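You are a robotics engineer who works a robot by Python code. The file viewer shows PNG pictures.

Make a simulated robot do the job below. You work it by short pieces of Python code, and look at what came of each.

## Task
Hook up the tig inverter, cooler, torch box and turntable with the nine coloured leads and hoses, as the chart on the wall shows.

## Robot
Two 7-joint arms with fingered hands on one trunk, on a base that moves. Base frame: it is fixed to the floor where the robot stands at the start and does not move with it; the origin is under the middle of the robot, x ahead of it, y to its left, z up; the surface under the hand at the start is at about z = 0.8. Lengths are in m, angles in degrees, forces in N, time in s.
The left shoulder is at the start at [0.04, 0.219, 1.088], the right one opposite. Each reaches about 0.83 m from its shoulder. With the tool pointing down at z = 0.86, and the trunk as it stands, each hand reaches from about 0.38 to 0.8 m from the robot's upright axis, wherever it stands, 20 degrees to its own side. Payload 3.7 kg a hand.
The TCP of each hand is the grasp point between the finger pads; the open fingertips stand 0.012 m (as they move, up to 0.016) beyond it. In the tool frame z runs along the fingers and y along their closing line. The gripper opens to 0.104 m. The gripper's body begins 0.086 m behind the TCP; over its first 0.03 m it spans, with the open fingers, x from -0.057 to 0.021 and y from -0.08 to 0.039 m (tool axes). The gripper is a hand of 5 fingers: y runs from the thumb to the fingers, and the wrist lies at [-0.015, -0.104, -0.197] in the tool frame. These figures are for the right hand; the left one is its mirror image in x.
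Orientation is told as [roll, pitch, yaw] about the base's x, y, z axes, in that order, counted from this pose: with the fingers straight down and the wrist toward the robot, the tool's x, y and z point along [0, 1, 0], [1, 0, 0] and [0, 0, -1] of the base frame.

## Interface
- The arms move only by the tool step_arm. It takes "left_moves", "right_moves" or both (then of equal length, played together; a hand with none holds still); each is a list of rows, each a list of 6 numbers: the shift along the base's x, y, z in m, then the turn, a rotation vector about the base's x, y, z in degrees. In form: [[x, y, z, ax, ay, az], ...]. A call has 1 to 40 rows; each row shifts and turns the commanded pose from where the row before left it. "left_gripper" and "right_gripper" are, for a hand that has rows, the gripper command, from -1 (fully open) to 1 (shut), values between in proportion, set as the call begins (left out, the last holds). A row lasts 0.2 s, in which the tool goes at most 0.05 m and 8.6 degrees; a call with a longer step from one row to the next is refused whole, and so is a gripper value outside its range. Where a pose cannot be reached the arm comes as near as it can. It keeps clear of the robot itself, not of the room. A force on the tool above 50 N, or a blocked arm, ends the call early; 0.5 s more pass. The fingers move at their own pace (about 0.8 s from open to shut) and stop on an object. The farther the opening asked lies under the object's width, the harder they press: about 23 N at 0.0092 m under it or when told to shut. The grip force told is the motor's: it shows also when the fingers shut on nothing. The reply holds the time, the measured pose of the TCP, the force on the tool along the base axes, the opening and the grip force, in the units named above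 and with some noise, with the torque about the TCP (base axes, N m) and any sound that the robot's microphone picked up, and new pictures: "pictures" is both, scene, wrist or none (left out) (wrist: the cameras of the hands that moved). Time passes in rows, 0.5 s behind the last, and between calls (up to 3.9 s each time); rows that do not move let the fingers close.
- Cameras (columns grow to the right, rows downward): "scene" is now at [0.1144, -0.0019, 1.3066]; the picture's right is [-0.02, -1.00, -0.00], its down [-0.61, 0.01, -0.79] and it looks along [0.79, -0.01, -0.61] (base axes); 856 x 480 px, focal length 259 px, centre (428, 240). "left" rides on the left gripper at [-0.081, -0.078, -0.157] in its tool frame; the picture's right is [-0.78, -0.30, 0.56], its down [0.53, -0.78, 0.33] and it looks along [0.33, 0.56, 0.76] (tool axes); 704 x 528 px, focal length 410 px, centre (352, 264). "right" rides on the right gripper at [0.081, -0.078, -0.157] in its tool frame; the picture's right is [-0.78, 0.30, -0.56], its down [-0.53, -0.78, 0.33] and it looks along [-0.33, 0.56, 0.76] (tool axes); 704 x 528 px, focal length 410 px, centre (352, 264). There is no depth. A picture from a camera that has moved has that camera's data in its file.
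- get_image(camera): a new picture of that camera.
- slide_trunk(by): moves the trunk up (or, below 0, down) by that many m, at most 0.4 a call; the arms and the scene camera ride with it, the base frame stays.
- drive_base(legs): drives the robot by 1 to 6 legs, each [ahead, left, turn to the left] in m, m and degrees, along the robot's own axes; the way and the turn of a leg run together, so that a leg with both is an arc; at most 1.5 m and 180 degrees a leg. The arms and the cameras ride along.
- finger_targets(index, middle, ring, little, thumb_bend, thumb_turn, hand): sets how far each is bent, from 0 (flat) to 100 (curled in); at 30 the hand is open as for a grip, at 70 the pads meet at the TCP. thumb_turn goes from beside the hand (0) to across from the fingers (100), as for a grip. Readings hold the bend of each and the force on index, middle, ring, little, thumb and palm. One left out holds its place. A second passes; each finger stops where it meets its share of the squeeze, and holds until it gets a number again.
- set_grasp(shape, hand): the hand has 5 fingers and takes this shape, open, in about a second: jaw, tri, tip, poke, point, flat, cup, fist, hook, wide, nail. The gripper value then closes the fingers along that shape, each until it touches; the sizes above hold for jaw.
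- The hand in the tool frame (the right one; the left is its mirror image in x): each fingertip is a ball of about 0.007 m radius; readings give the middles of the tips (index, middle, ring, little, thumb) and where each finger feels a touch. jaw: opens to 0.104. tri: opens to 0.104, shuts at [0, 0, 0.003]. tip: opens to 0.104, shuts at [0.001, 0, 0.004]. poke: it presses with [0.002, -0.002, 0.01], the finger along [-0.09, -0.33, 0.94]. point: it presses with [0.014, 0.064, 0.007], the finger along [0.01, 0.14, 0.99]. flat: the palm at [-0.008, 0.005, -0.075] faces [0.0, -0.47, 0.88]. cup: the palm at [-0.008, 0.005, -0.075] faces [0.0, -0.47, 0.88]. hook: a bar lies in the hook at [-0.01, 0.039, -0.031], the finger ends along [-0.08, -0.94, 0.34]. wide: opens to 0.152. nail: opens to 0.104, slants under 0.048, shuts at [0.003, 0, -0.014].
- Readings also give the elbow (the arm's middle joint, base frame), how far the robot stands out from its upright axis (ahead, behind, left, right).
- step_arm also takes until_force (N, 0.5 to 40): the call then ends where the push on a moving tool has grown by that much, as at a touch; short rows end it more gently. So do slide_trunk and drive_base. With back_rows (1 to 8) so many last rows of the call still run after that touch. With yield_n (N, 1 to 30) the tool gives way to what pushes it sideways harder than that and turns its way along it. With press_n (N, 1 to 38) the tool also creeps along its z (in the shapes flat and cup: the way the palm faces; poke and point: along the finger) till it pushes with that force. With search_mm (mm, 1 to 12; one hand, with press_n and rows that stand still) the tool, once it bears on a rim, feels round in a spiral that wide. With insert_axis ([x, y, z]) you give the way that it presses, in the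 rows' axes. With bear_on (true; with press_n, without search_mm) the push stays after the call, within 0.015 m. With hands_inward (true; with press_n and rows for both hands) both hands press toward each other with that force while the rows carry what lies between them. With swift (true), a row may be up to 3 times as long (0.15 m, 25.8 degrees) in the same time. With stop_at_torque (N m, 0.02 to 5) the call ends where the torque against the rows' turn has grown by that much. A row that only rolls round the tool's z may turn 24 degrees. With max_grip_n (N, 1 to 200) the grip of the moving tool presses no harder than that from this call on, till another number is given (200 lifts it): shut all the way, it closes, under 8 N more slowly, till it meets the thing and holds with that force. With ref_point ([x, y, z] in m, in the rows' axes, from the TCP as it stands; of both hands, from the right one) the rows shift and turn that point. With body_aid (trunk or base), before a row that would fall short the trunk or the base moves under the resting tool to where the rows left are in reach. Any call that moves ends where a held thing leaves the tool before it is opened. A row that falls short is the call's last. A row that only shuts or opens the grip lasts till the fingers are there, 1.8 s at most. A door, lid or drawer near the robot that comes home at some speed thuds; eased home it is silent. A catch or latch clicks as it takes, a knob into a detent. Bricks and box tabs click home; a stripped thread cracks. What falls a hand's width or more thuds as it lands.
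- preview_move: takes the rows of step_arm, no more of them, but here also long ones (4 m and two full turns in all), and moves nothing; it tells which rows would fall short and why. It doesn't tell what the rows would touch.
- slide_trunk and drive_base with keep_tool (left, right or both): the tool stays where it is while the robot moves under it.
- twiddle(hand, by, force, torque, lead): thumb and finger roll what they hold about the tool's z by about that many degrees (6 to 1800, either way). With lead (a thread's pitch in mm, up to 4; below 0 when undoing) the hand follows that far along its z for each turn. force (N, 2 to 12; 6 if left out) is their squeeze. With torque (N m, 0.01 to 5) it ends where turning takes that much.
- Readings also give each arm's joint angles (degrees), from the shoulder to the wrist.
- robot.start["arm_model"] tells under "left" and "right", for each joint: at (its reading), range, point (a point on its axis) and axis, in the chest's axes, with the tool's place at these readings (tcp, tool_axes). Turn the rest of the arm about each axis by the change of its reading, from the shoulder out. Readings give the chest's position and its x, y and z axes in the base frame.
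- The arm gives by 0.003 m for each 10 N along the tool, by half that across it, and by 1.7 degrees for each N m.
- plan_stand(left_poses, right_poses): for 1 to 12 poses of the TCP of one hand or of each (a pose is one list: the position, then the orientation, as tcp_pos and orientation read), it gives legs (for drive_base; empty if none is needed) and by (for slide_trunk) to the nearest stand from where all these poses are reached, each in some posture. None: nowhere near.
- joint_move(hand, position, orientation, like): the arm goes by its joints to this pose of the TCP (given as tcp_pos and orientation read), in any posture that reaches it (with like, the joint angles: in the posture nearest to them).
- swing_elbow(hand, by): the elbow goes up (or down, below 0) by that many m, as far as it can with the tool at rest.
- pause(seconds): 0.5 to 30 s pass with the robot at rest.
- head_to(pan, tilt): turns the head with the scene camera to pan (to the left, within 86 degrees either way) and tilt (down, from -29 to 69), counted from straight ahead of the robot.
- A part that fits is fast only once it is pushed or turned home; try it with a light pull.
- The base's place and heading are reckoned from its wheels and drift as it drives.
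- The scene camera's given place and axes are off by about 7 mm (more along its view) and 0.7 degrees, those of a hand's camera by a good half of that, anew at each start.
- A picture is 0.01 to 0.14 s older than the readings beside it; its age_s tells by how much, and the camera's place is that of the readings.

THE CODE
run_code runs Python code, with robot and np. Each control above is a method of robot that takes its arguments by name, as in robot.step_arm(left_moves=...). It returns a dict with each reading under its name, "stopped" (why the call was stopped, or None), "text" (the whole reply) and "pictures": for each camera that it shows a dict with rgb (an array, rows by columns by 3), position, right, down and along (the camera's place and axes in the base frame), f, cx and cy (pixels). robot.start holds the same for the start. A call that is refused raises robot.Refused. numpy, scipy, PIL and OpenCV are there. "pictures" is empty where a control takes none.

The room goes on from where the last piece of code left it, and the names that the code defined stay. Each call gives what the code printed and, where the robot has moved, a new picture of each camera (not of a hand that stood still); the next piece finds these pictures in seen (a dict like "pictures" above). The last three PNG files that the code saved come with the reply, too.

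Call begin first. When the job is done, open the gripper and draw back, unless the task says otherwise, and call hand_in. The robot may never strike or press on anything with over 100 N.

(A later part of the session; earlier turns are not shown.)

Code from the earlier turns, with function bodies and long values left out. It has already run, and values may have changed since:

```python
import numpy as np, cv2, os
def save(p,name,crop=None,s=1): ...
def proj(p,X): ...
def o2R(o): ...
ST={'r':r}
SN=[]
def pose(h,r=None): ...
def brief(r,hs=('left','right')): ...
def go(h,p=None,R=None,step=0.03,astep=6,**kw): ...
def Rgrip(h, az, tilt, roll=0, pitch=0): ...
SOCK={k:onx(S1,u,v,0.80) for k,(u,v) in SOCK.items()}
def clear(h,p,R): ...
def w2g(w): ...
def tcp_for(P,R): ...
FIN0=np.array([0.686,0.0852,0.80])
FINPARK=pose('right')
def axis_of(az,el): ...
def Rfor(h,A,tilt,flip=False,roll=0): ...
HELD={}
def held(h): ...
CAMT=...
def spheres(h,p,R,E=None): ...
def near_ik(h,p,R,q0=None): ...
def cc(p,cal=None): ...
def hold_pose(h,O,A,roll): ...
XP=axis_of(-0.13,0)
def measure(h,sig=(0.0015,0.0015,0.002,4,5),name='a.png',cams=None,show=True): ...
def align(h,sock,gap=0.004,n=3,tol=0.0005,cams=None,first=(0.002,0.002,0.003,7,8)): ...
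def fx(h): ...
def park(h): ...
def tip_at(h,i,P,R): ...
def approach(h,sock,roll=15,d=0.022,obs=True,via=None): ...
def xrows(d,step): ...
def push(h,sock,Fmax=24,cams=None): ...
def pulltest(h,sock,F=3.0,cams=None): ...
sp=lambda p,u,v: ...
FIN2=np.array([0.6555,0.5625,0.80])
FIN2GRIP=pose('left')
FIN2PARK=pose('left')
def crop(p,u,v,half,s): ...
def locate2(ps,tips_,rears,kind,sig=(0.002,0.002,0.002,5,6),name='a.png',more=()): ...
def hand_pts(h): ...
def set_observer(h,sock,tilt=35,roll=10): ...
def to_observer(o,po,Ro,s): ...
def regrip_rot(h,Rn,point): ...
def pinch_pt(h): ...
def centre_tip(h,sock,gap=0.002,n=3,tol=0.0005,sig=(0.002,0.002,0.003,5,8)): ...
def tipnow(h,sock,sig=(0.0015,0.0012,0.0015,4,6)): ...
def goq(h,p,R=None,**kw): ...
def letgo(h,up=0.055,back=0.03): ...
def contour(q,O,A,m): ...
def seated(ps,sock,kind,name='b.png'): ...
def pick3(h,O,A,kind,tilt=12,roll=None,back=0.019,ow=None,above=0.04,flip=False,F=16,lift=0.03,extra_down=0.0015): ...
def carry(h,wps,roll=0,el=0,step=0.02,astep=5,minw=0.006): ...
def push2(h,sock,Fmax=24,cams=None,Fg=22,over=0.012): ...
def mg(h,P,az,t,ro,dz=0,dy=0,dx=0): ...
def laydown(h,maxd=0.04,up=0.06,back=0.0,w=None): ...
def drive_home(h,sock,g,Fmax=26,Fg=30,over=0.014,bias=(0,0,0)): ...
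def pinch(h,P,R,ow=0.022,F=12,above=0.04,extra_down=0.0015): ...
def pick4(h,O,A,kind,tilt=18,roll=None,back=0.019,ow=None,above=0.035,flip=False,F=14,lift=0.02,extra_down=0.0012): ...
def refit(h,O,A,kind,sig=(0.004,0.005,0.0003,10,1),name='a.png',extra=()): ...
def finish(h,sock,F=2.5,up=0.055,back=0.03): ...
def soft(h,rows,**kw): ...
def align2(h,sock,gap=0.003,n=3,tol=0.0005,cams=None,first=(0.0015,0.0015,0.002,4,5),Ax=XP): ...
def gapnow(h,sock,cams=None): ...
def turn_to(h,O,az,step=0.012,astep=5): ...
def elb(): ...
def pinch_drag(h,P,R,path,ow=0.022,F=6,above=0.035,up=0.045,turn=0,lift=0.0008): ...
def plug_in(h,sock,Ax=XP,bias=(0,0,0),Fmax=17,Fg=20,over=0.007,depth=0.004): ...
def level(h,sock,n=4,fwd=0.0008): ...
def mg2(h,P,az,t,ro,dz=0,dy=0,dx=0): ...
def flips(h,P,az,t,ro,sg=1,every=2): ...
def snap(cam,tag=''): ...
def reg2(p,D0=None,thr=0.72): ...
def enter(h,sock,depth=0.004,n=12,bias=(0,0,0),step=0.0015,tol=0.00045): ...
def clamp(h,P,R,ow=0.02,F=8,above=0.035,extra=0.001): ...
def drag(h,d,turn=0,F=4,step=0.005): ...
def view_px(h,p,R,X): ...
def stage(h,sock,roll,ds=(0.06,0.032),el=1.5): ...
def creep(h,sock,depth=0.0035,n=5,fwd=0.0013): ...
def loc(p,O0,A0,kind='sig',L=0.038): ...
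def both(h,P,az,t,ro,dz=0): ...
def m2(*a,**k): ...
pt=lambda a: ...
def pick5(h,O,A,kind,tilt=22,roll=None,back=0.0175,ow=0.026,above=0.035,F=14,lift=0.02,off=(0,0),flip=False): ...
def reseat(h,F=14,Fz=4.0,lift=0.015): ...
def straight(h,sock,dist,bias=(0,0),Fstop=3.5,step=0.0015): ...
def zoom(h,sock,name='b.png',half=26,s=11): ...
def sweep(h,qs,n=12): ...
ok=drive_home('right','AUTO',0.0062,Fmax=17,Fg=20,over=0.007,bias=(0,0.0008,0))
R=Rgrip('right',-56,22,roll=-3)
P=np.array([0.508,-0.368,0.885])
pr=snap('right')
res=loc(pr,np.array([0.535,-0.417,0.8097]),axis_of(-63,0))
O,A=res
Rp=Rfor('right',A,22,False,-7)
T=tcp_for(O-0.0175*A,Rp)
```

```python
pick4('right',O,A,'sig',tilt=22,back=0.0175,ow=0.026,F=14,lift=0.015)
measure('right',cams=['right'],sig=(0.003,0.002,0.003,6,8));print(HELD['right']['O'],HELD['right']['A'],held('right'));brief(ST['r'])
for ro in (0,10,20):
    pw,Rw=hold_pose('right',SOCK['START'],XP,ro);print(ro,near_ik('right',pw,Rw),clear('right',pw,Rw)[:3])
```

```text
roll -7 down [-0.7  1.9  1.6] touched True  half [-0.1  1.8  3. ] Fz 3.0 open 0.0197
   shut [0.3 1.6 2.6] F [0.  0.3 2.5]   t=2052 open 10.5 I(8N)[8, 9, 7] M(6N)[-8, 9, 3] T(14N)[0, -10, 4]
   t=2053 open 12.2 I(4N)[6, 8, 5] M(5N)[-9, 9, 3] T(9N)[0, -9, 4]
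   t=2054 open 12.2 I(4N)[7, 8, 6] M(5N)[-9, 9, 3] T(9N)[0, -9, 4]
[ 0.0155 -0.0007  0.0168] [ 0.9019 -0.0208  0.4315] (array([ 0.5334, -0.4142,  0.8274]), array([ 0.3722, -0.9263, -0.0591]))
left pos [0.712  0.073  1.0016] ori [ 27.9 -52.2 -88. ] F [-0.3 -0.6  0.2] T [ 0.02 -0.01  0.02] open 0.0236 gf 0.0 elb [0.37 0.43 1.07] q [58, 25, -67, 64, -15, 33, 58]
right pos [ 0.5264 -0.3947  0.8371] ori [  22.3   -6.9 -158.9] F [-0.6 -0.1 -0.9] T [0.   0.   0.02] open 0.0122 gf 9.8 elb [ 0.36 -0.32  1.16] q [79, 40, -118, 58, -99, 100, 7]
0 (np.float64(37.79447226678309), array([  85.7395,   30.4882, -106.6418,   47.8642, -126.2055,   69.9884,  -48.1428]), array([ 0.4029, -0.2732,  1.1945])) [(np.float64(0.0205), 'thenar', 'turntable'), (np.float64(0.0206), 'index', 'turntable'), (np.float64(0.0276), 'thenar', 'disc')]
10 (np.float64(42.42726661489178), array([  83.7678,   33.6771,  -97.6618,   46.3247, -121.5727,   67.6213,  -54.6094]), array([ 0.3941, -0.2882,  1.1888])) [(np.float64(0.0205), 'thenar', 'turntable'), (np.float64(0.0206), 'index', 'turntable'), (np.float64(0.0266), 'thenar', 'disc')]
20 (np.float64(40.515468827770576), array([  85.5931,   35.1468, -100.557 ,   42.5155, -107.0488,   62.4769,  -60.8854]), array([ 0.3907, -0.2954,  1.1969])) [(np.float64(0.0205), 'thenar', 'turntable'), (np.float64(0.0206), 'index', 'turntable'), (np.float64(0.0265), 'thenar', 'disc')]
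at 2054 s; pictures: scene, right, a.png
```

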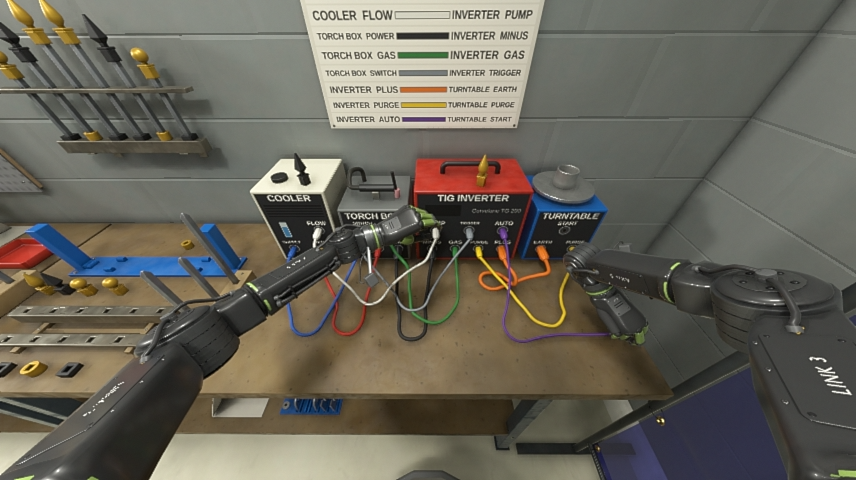

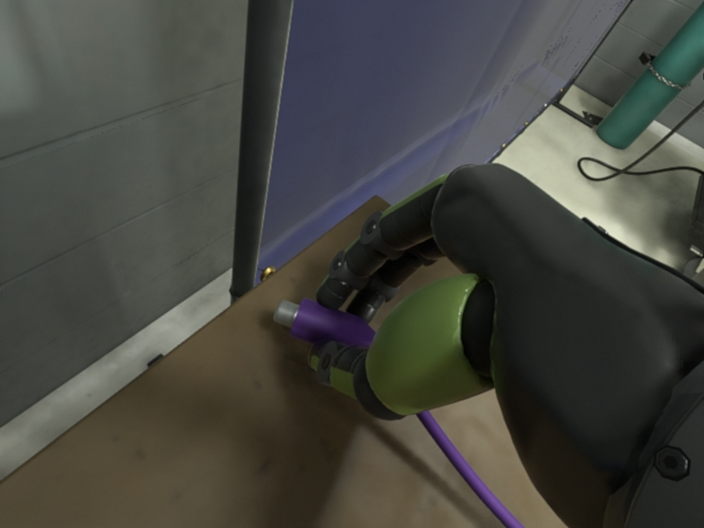

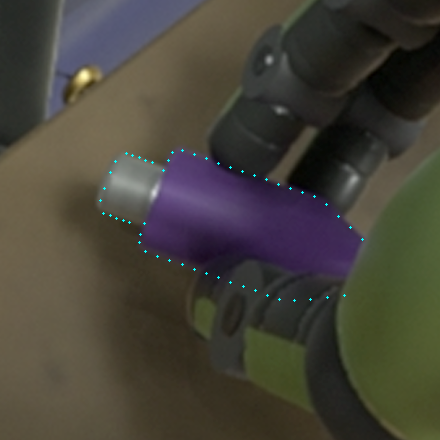

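```python
carry('right',[(0.54,-0.395,0.88,-62)],roll=-2)
carry('right',[(0.60,-0.375,0.925,-42),(0.665,-0.338,0.94,-18),(0.715,-0.318,0.937,0)],roll=10)
pw,Rw=hold_pose('right',SOCK['START']-0.03*XP,XP,10);_,qw,Ew=near_ik('right',pw,Rw);C,Rs=spheres('right',pw,Rw,Ew)
for y in (-0.05,-0.08,-0.11):
  for o in ([28,-52,-88],[23,-60,-76]):
    p=np.array([0.705,y,1.003]);Rr=o2R(o);m,q,E=near_ik('left',p,Rr);C2,R2=spheres('left',p,Rr,E)
    gap=(np.linalg.norm(C[:,None]-C2[None],axis=2)-Rs[:,None]-R2[None]).min();print(y,o,round(m),E,round(gap,3),clear('left',p,Rr)[:1],np.round(view_px('left',p,Rr,SOCK['START'])[0]))
```

```text
at [ 0.54  -0.395  0.88 ] -62 F [ 0.5 -0.8  0.2]   t=2055 open 12.2 I(4N)[7, 8, 6] M(5N)[-9, 9, 3] T(9N)[0, -9, 4]
  at [ 0.6   -0.375  0.925] -42 F [-0.1 -0.6  0. ]   t=2057 open 12.2 I(4N)[7, 8, 6] M(5N)[-9, 9, 3] T(9N)[-1, -9, 4]
  at [ 0.665 -0.338  0.94 ] -18 F [-0.4  0.2 -0.7]   t=2058 open 11.8 I(4N)[9, 8, 6] M(5N)[-8, 9, 3] T(9N)[0, -9, 5]
  at [ 0.715 -0.318  0.937] 0 F [-0.   0.1 -0.3]   t=2059 open 11.8 I(4N)[8, 7, 6] M(5N)[-8, 9, 3] T(9N)[0, -10, 3]
-0.05 [28, -52, -88] 34 [0.4163 0.3479 1.1202] 0.139 [(np.float64(0.0619), 'curl', 'inverter')] [495. 271.]
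-0.05 [23, -60, -76] 34 [0.409  0.3512 1.1029] 0.143 [(np.float64(0.0652), 'curl', 'inverter')] [546. 275.]
-0.08 [28, -52, -88] 29 [0.4171 0.3206 1.1159] 0.112 [(np.float64(0.0619), 'curl', 'inverter')] [487. 285.]
-0.08 [23, -60, -76] 29 [0.4097 0.3238 1.0983] 0.116 [(np.float64(0.0652), 'curl', 'inverter')] [534. 290.]
-0.11 [28, -52, -88] 23 [0.4155 0.2903 1.1126] 0.087 [(np.float64(0.0619), 'curl', 'inverter')] [479. 301.]
-0.11 [23, -60, -76] 24 [0.4082 0.294  1.0948] 0.09 [(np.float64(0.0652), 'curl', 'inverter')] [521. 306.]
at 2059 s; pictures: scene, right
```

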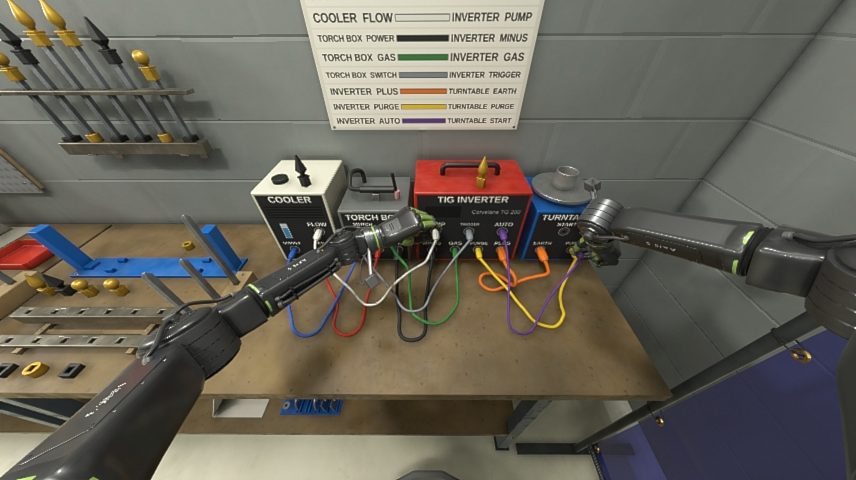

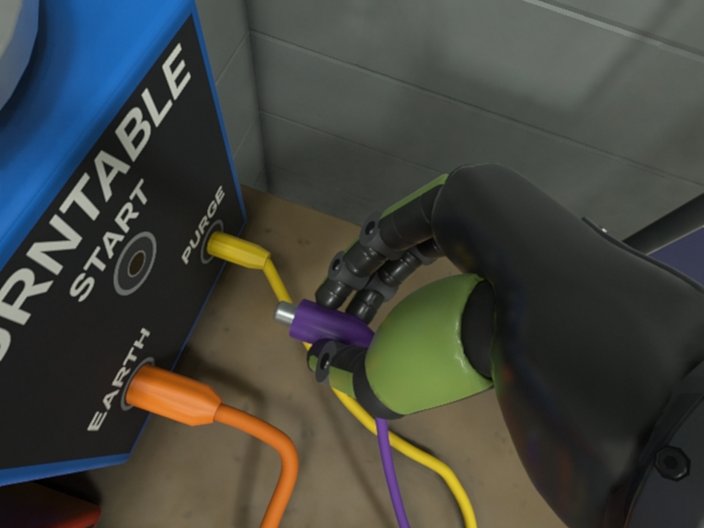

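```python
go('left',np.array([0.705,-0.085,1.005]),o2R([28,-52,-88]),quiet=True)
c=stage('right','START',10)
```

```text
sock-tip mm [51.3 -0.7 -1.1] [-1.9 -2.1] 0.503
    [(['START'], array([ 0.9,  1. ,  0.3, -0.3,  0.3, -0.1])), (['START'], array([ 0.4, -0.6, -0.1,  0.5,  0.4, -0.2]))]
   sock-tip mm [23.4  1.   1. ] [0.5 0.8] 0.548
    [(['START'], array([ 0.3,  0.1,  0.2, -0. ,  0.1, -0. ])), (['START'], array([ 0.5, -0.7, -0.1,  0.6,  0.4, -0.2]))]
   t=2064 open 12.3 I(4N)[8, 8, 5] M(6N)[-9, 9, 2] T(10N)[0, -10, 4]
   in hand [ 0.0156 -0.0016  0.0165] [0.8708 0.0153 0.4914]
    [(np.float64(0.0188), 'index', 'turntable'), (np.float64(0.0226), 'thenar', 'turntable'), (np.float64(0.0292), 'thenar', 'disc')]
at 2064 s; pictures: scene, right, left, a.png
```

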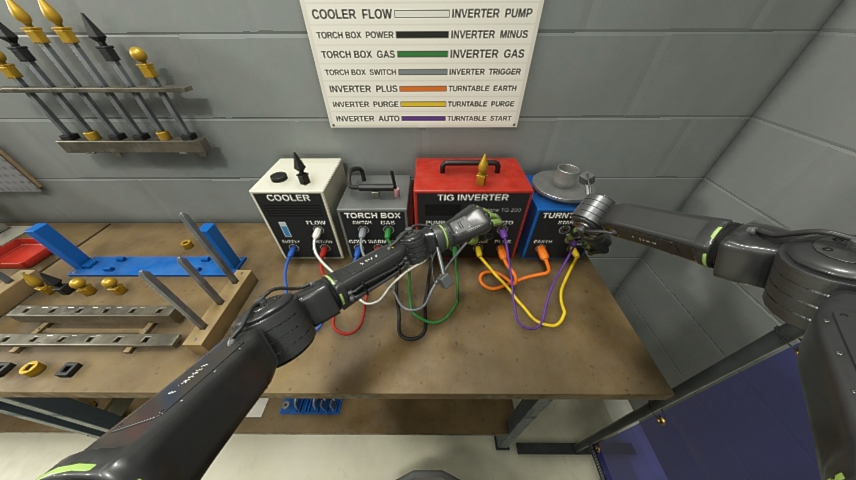

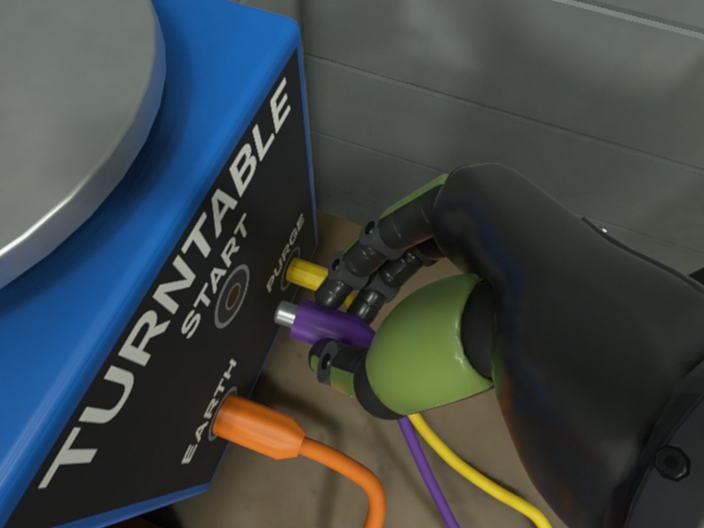

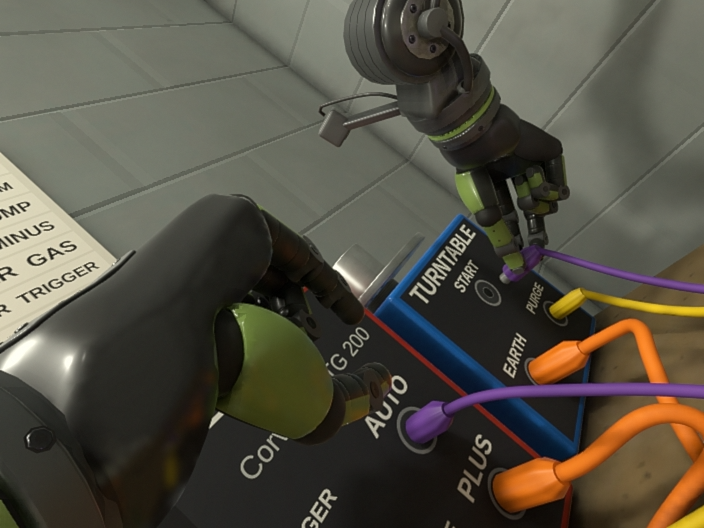

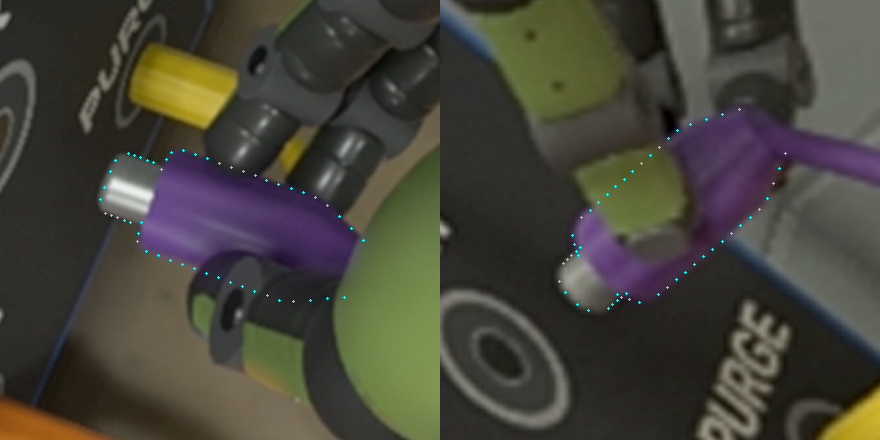

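```python
align2('right','START',gap=0.005,n=3,Ax=axis_of(0,0.5),tol=0.0006)
print([(p['rings'],(SN[p['id']]['D']*1000).round(1)) for p in HELD['right']['ps']])
g=straight('right','START',0.012,bias=(0,0.0003))
ps=zoom('right','START')
```

```text
tip err mm [18.4  0.9  1. ] az,el [0.6 0.7] score 0.546
   tip err mm [ 1.  -0.7 -0.4] az,el [0.6 1. ] score 0.525
   tip err mm [ 0.1 -1.3  0.3] az,el [1.3 1.6] score 0.503
   tip err mm [-0.2  0.2 -0.1] az,el [-0.2  0.4] score 0.517
[([], array([ 0.5,  1.6,  0.1, -0.4,  0.2, -0.1])), ([], array([ 0.5, -0.7, -0.1,  0.6,  0.5, -0.2]))]
   gap [12.  -0.5 -0.2] [0.3 0.1] grip off [ 0.  -0.4 -0.2] F [-0.4  0.1  0.1] 0.512
   gap [10.3 -0.6 -0.4] [ 0.  -0.1] grip off [ 0.  -0.6 -0.4] F [0.3 0.8 0.5] 0.514
   gap [ 9.8 -2.4 -0.5] [ 1.4 -0.9] grip off [ 0.  -2.  -0.8] F [-0.9  0.4 -0.4] 0.522
   gap [ 9.6 -1.  -1. ] [2.1 0.3] grip off [ 0.  -0.4 -0.9] F [-1.4  0.   0.8] 0.499
   gap [ 7.9 -1.6 -0.6] [2.8 0.6] grip off [ 0.  -0.7 -0.4] F [-3.3 -0.1  1.1] 0.508
   gap [ 6.5 -1.6 -0.6] [ 2.7 -0.6] grip off [ 0.  -0.7 -0.8] F [-4.2 -0.  -0.4] 0.514
   t=2070 open 10.6 I(6N)[8, 7, 6] M(7N)[-9, 11, 3] T(14N)[-1, -9, 4]
[287.  313.7] [] [ 0.5  1.6  0.1 -0.4  0.2 -0.1]
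[488. 293.] [] [ 0.5 -0.7 -0.1  0.6  0.5 -0.2]
at 2070 s; pictures: scene, right, a.png, b.png
```

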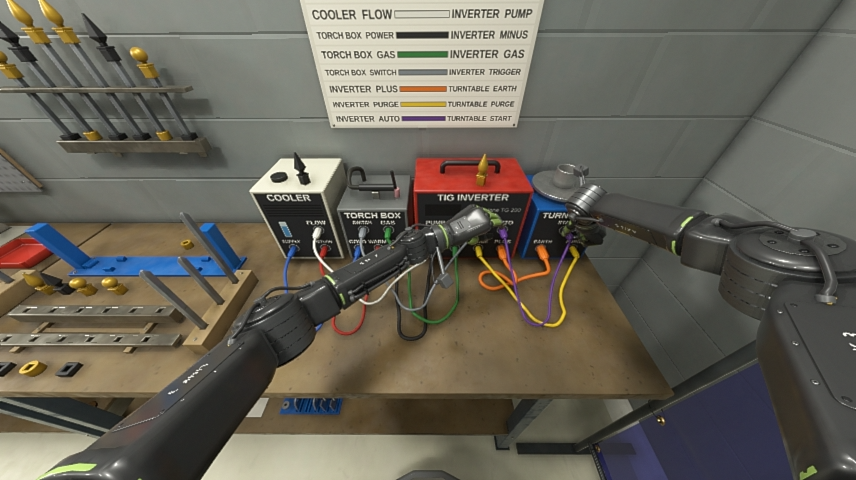

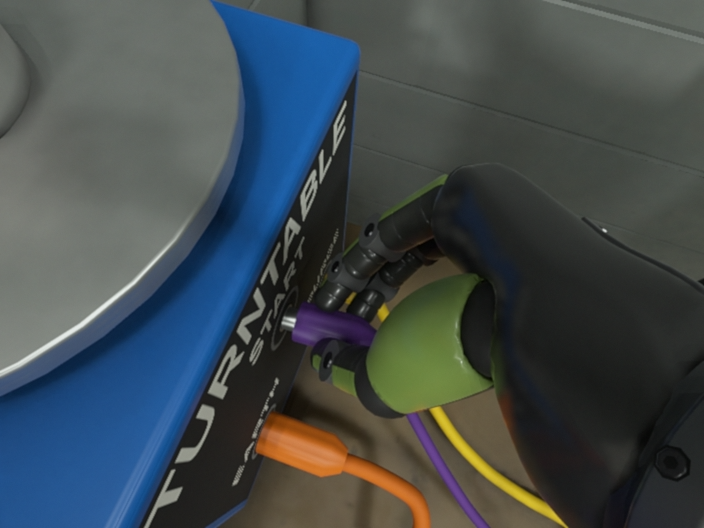

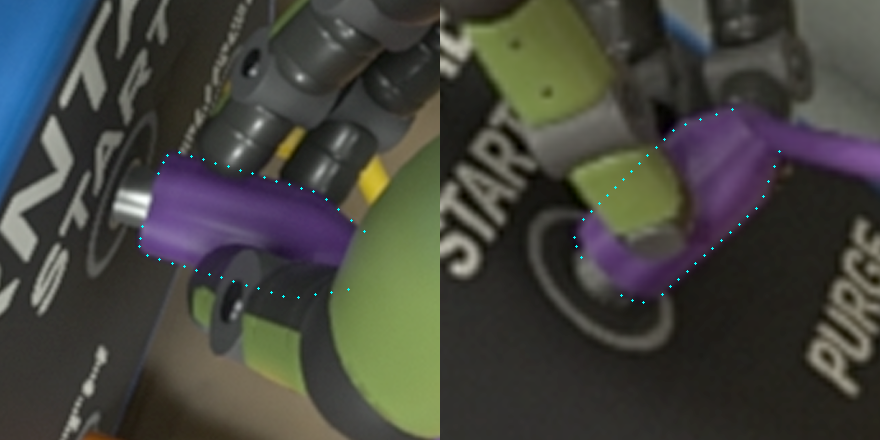

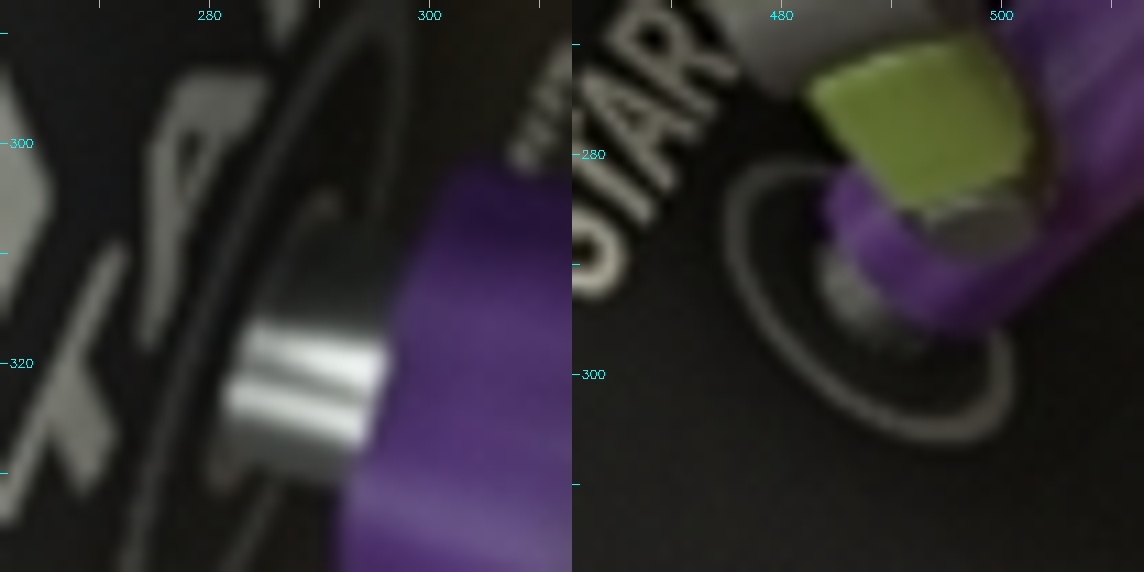

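```python
ok=drive_home('right','START',0.0065,Fmax=17,Fg=19,over=0.007,bias=(0,0.0005,0))
if ok: finish('right','START',up=0.05,back=0.04)
```

```text
+4.5 F [-8.2 -0.6  2.5]   t=2071 open 11.0 I(9N)[7, 8, 6] M(10N)[-8, 10, 3] T(18N)[-1, -8, 4]
   +7.5 F [-13.9   0.7   1.3]   t=2072 open 11.0 I(8N)[7, 5, 4] M(10N)[-8, 10, 3] T(20N)[-2, -8, 3]
  >> heard: snap
   +10.5 F [-13.2   0.3   2.3]   t=2072 open 10.4 I(10N)[8, 7, 6] M(10N)[-8, 8, 2] T(19N)[-1, -9, 4]
   face gap mm [ 0.5 -3.  -2.6] [ 2.7 -1.7] score 0.447
   snap True
   pull [3.8 1.5 1.2]
   START seated: gap mm [ 0.2 -1.5  0.8] [-1.2  0.4] 0.657
at 2081 s; pictures: scene, right, a.png, b.png
```

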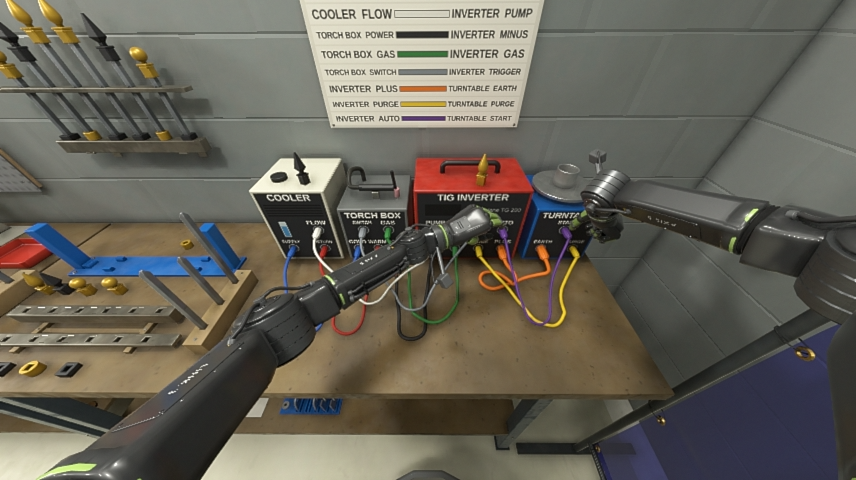

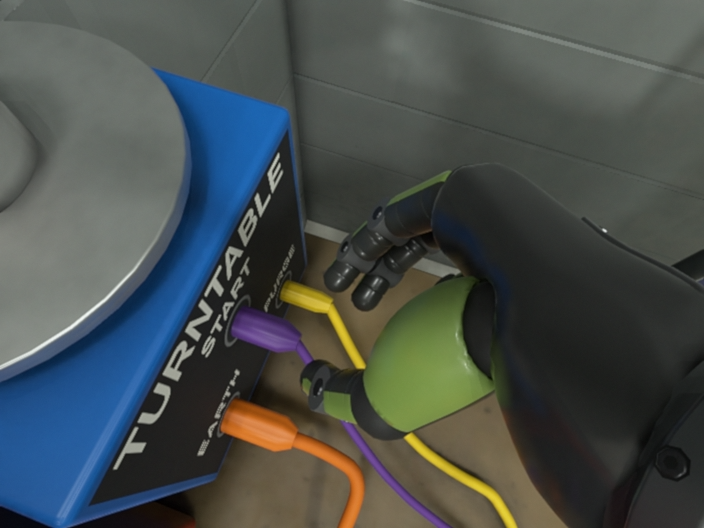

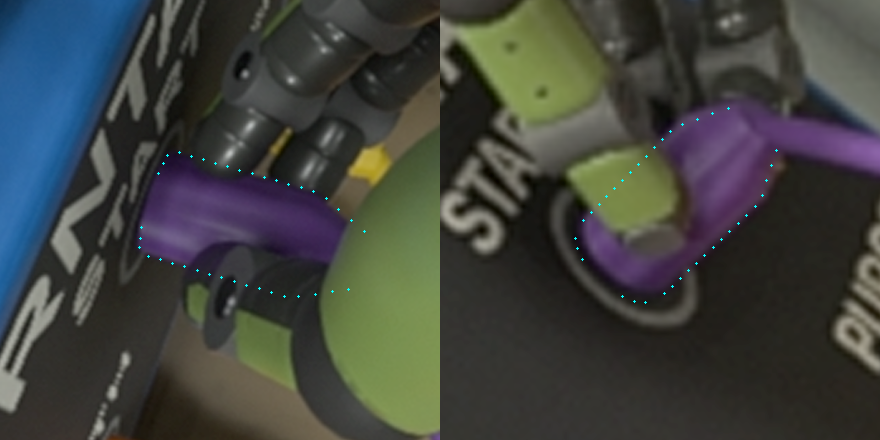

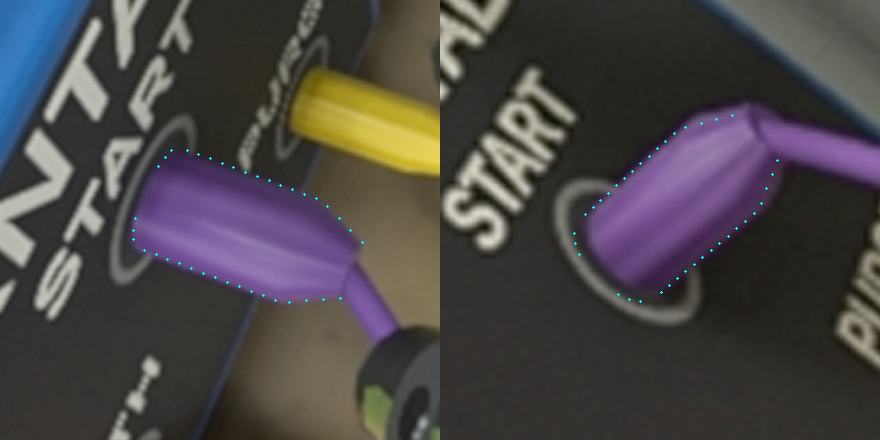

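```python
p,R=pose('right');go('right',p+[-0.08,0.03,0.05],R,quiet=True)
go('left',np.array([0.62,0.12,1.05]),o2R([25,-45,-90]),quiet=True)
go('left',np.array([0.60,0.30,1.02]),o2R([15,-25,-92]),quiet=True)
go('right',np.array([0.62,-0.12,1.02]),Rgrip('right',30,22,roll=8),quiet=True)
brief(ST['r'])
pl=snap('left');pr=snap('right');ps=snap('scene')
print(FIN0,FINPARK,FIN2,FIN2GRIP,FIN2PARK)
def mark(p,pts,s=2):
    im=cv2.resize(np.asarray(p['rgb']).copy(),None,fx=s,fy=s,interpolation=cv2.INTER_CUBIC)
    for P in pts:
        u=np.ravel(proj(cc(p),np.array(P,float)))[:2];cv2.circle(im,(int((u[0]+0.5)*s),int((u[1]+0.5)*s)),3,(0,255,255),1)
    return im
pts=[FIN0+[0,0,z] for z in (0,0.03,0.06,0.087)]+[FIN0+0.05*np.array([np.cos(a),np.sin(a),0]) for a in np.linspace(0,6.28,24)]
save(mark(pl,pts),'a.png');save(mark(pr,pts),'b.png');save(mark(ps,pts,3)[560:1150,850:1750],'c.png')
```

```text
left pos [0.6003 0.2986 1.0184] ori [ 14.9 -25.1 -91.7] F [1.1 0.1 0.4] T [ 0.01 -0.03 -0.01] open 0.0238 gf 0.0 elb [0.29 0.57 1.2 ] q [85, 60, -95, 83, -27, 54, 82]
right pos [ 0.6201 -0.1217  1.0206] ori [ 22.4   7.9 -60. ] F [-0.6 -0.2  0.4] T [ 0.05 -0.01  0.01] open 0.0332 gf 0.1 elb [ 0.35 -0.34  1.28] q [105, 45, -112, 110, -120, 80, -41]
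[0.686  0.0852 0.8   ] (array([ 0.8294, -0.0616,  1.0901]), array([[ 0.3945,  0.866 ,  0.3071],
       [ 0.6834, -0.5   ,  0.532 ],
       [ 0.6143,  0.    , -0.7891]])) [0.6555 0.5625 0.8   ] (array([0.653 , 0.5621, 0.8217]), array([[-0.759 , -0.2723,  0.5915],
       [-0.2159,  0.9622,  0.1659],
       [-0.6143, -0.0017, -0.7891]])) (array([0.8358, 0.4269, 1.091 ]), array([[-0.7152,  0.421 ,  0.5579],
       [ 0.3308,  0.907 , -0.2605],
       [-0.6157, -0.0017, -0.788 ]]))
at 2089 s; pictures: scene, right, left, a.png, b.png, c.png
```

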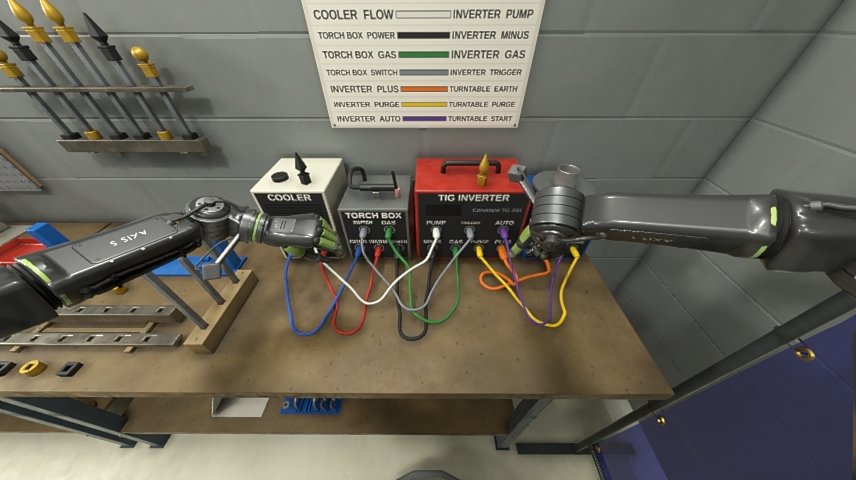

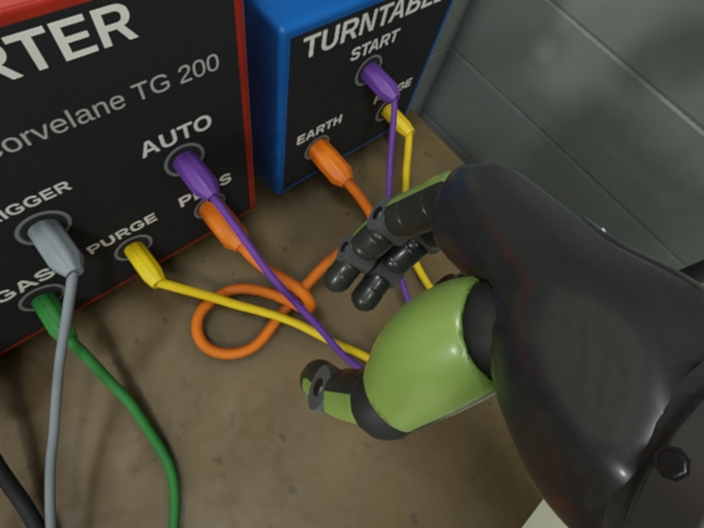

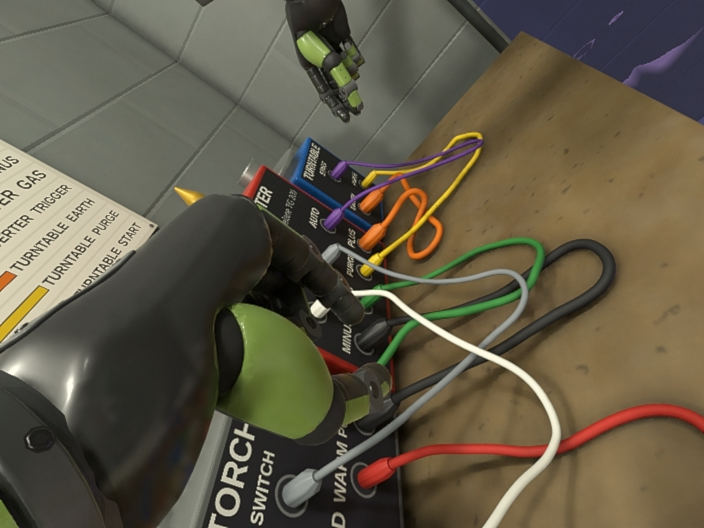

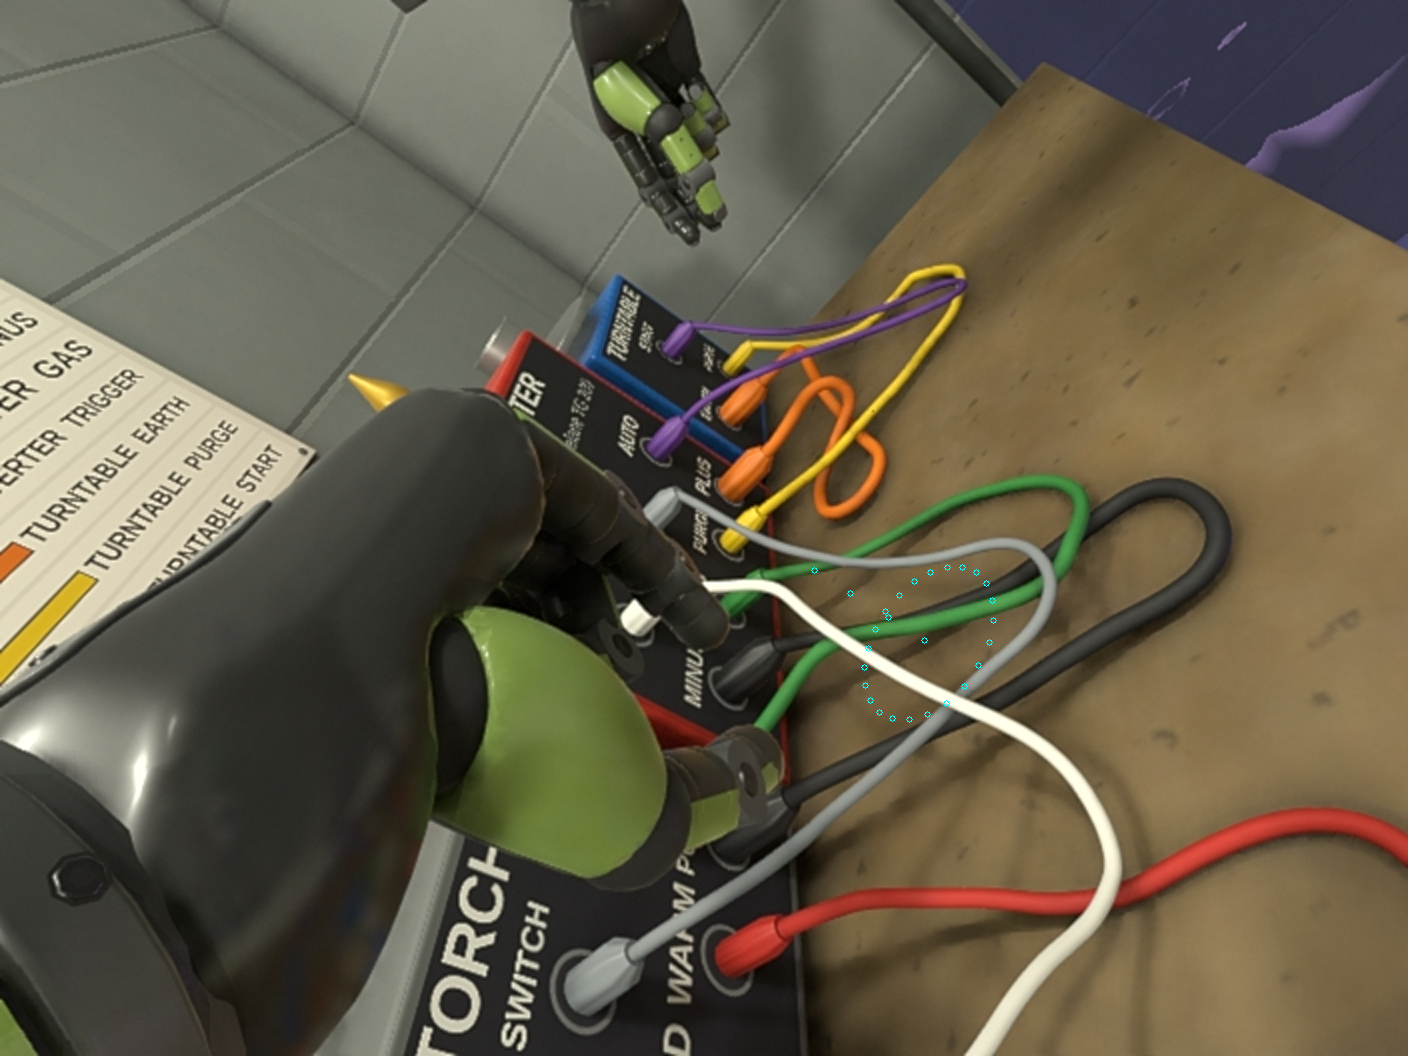

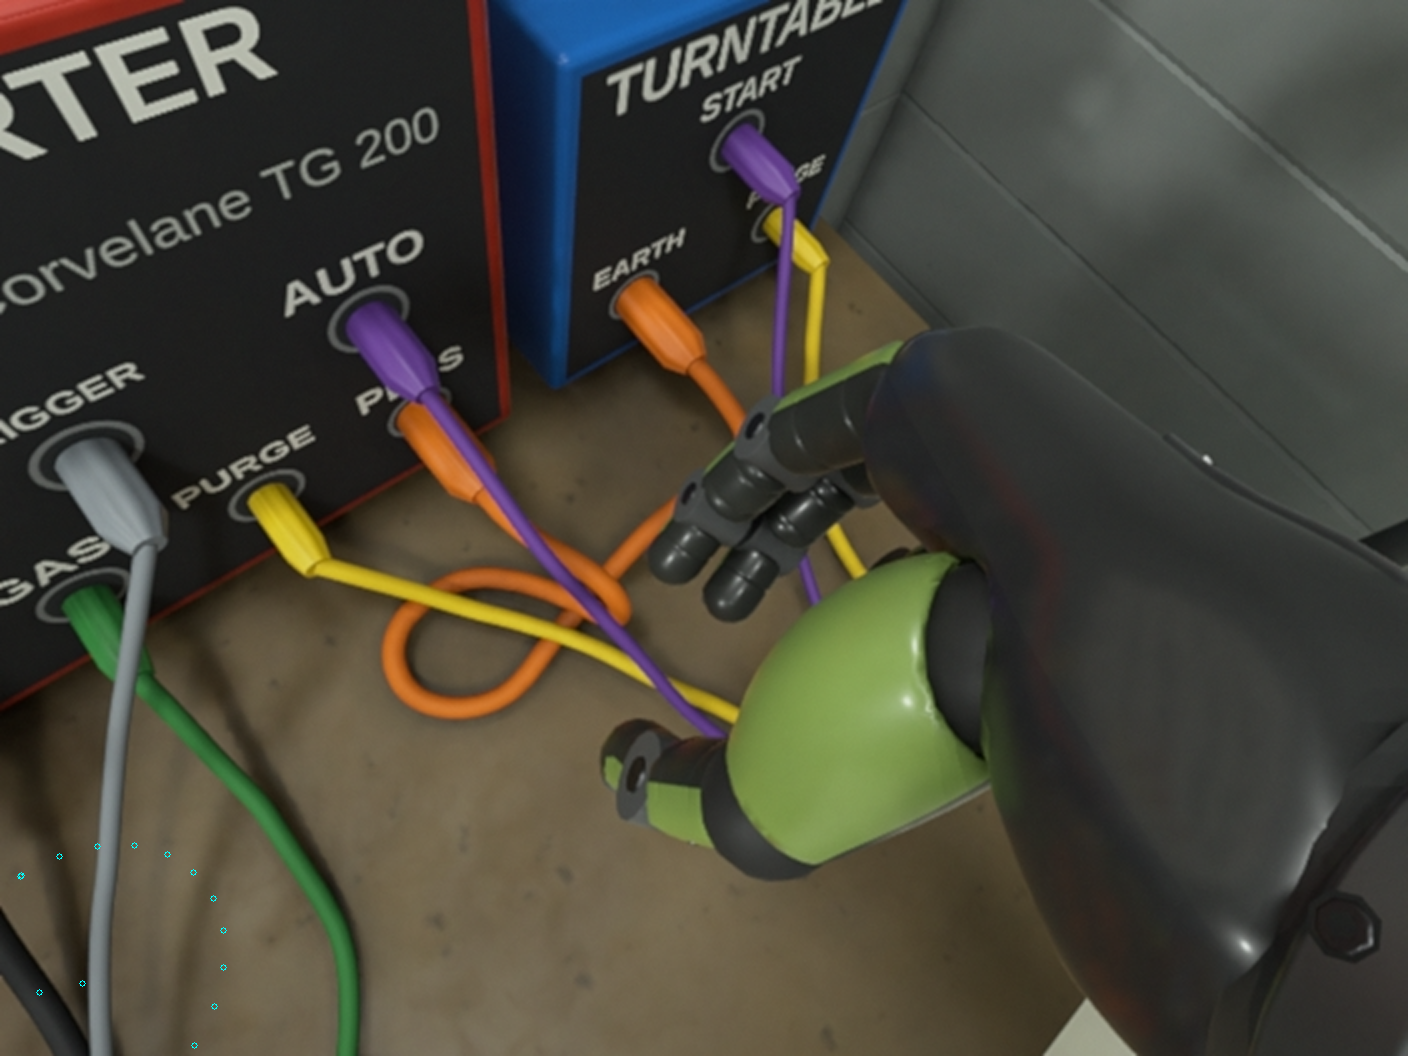

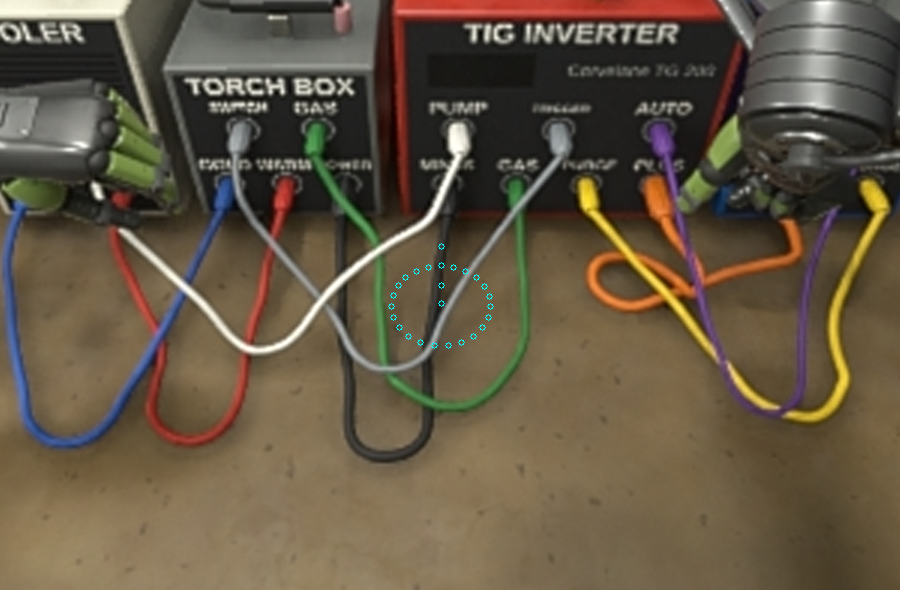

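```python
V=[ps,pl,pr]
for p_,R_ in ((np.array([0.67,-0.03,1.02]),Rgrip('right',55,25,roll=12)),):
    print(near_ik('right',p_,R_),view_px('right',p_,R_,FIN0+[0,0,0.05]),p_+R_@CAMT['right'][0],clear('right',p_,R_)[:1])
    go('right',p_,R_,quiet=True);V.append(snap('right'))
brief(ST['r'])
save(mark(V[-1],pts),'a.png')
```

```text
(np.float64(47.912546957587494), array([  94.9665,   37.4409,  -98.9056,   94.5824, -116.0875,   65.5896,  -69.3932]), array([ 0.3842, -0.3043,  1.2412])) ((np.float64(183.6079389453786), np.float64(393.45780308579197)), np.float64(0.3713325499346811)) [ 0.6416 -0.0015  1.2089] [(np.float64(0.0882), 'index', 'inverter')]
left pos [0.5999 0.2985 1.0187] ori [ 14.9 -25.1 -91.7] F [-0.1  0.2  0.5] T [-0.02  0.03  0.  ] open 0.0238 gf 0.1 elb [0.29 0.57 1.2 ] q [84, 60, -95, 83, -27, 54, 81]
right pos [ 0.6692 -0.0291  1.019 ] ori [ 24.6  11.8 -34.9] F [-0.2 -0.4  0.3] T [-0.01 -0.02  0.02] open 0.0332 gf 0.1 elb [ 0.38 -0.3   1.27] q [101, 36, -108, 95, -113, 61, -66]
at 2091 s; pictures: scene, right, a.png
```

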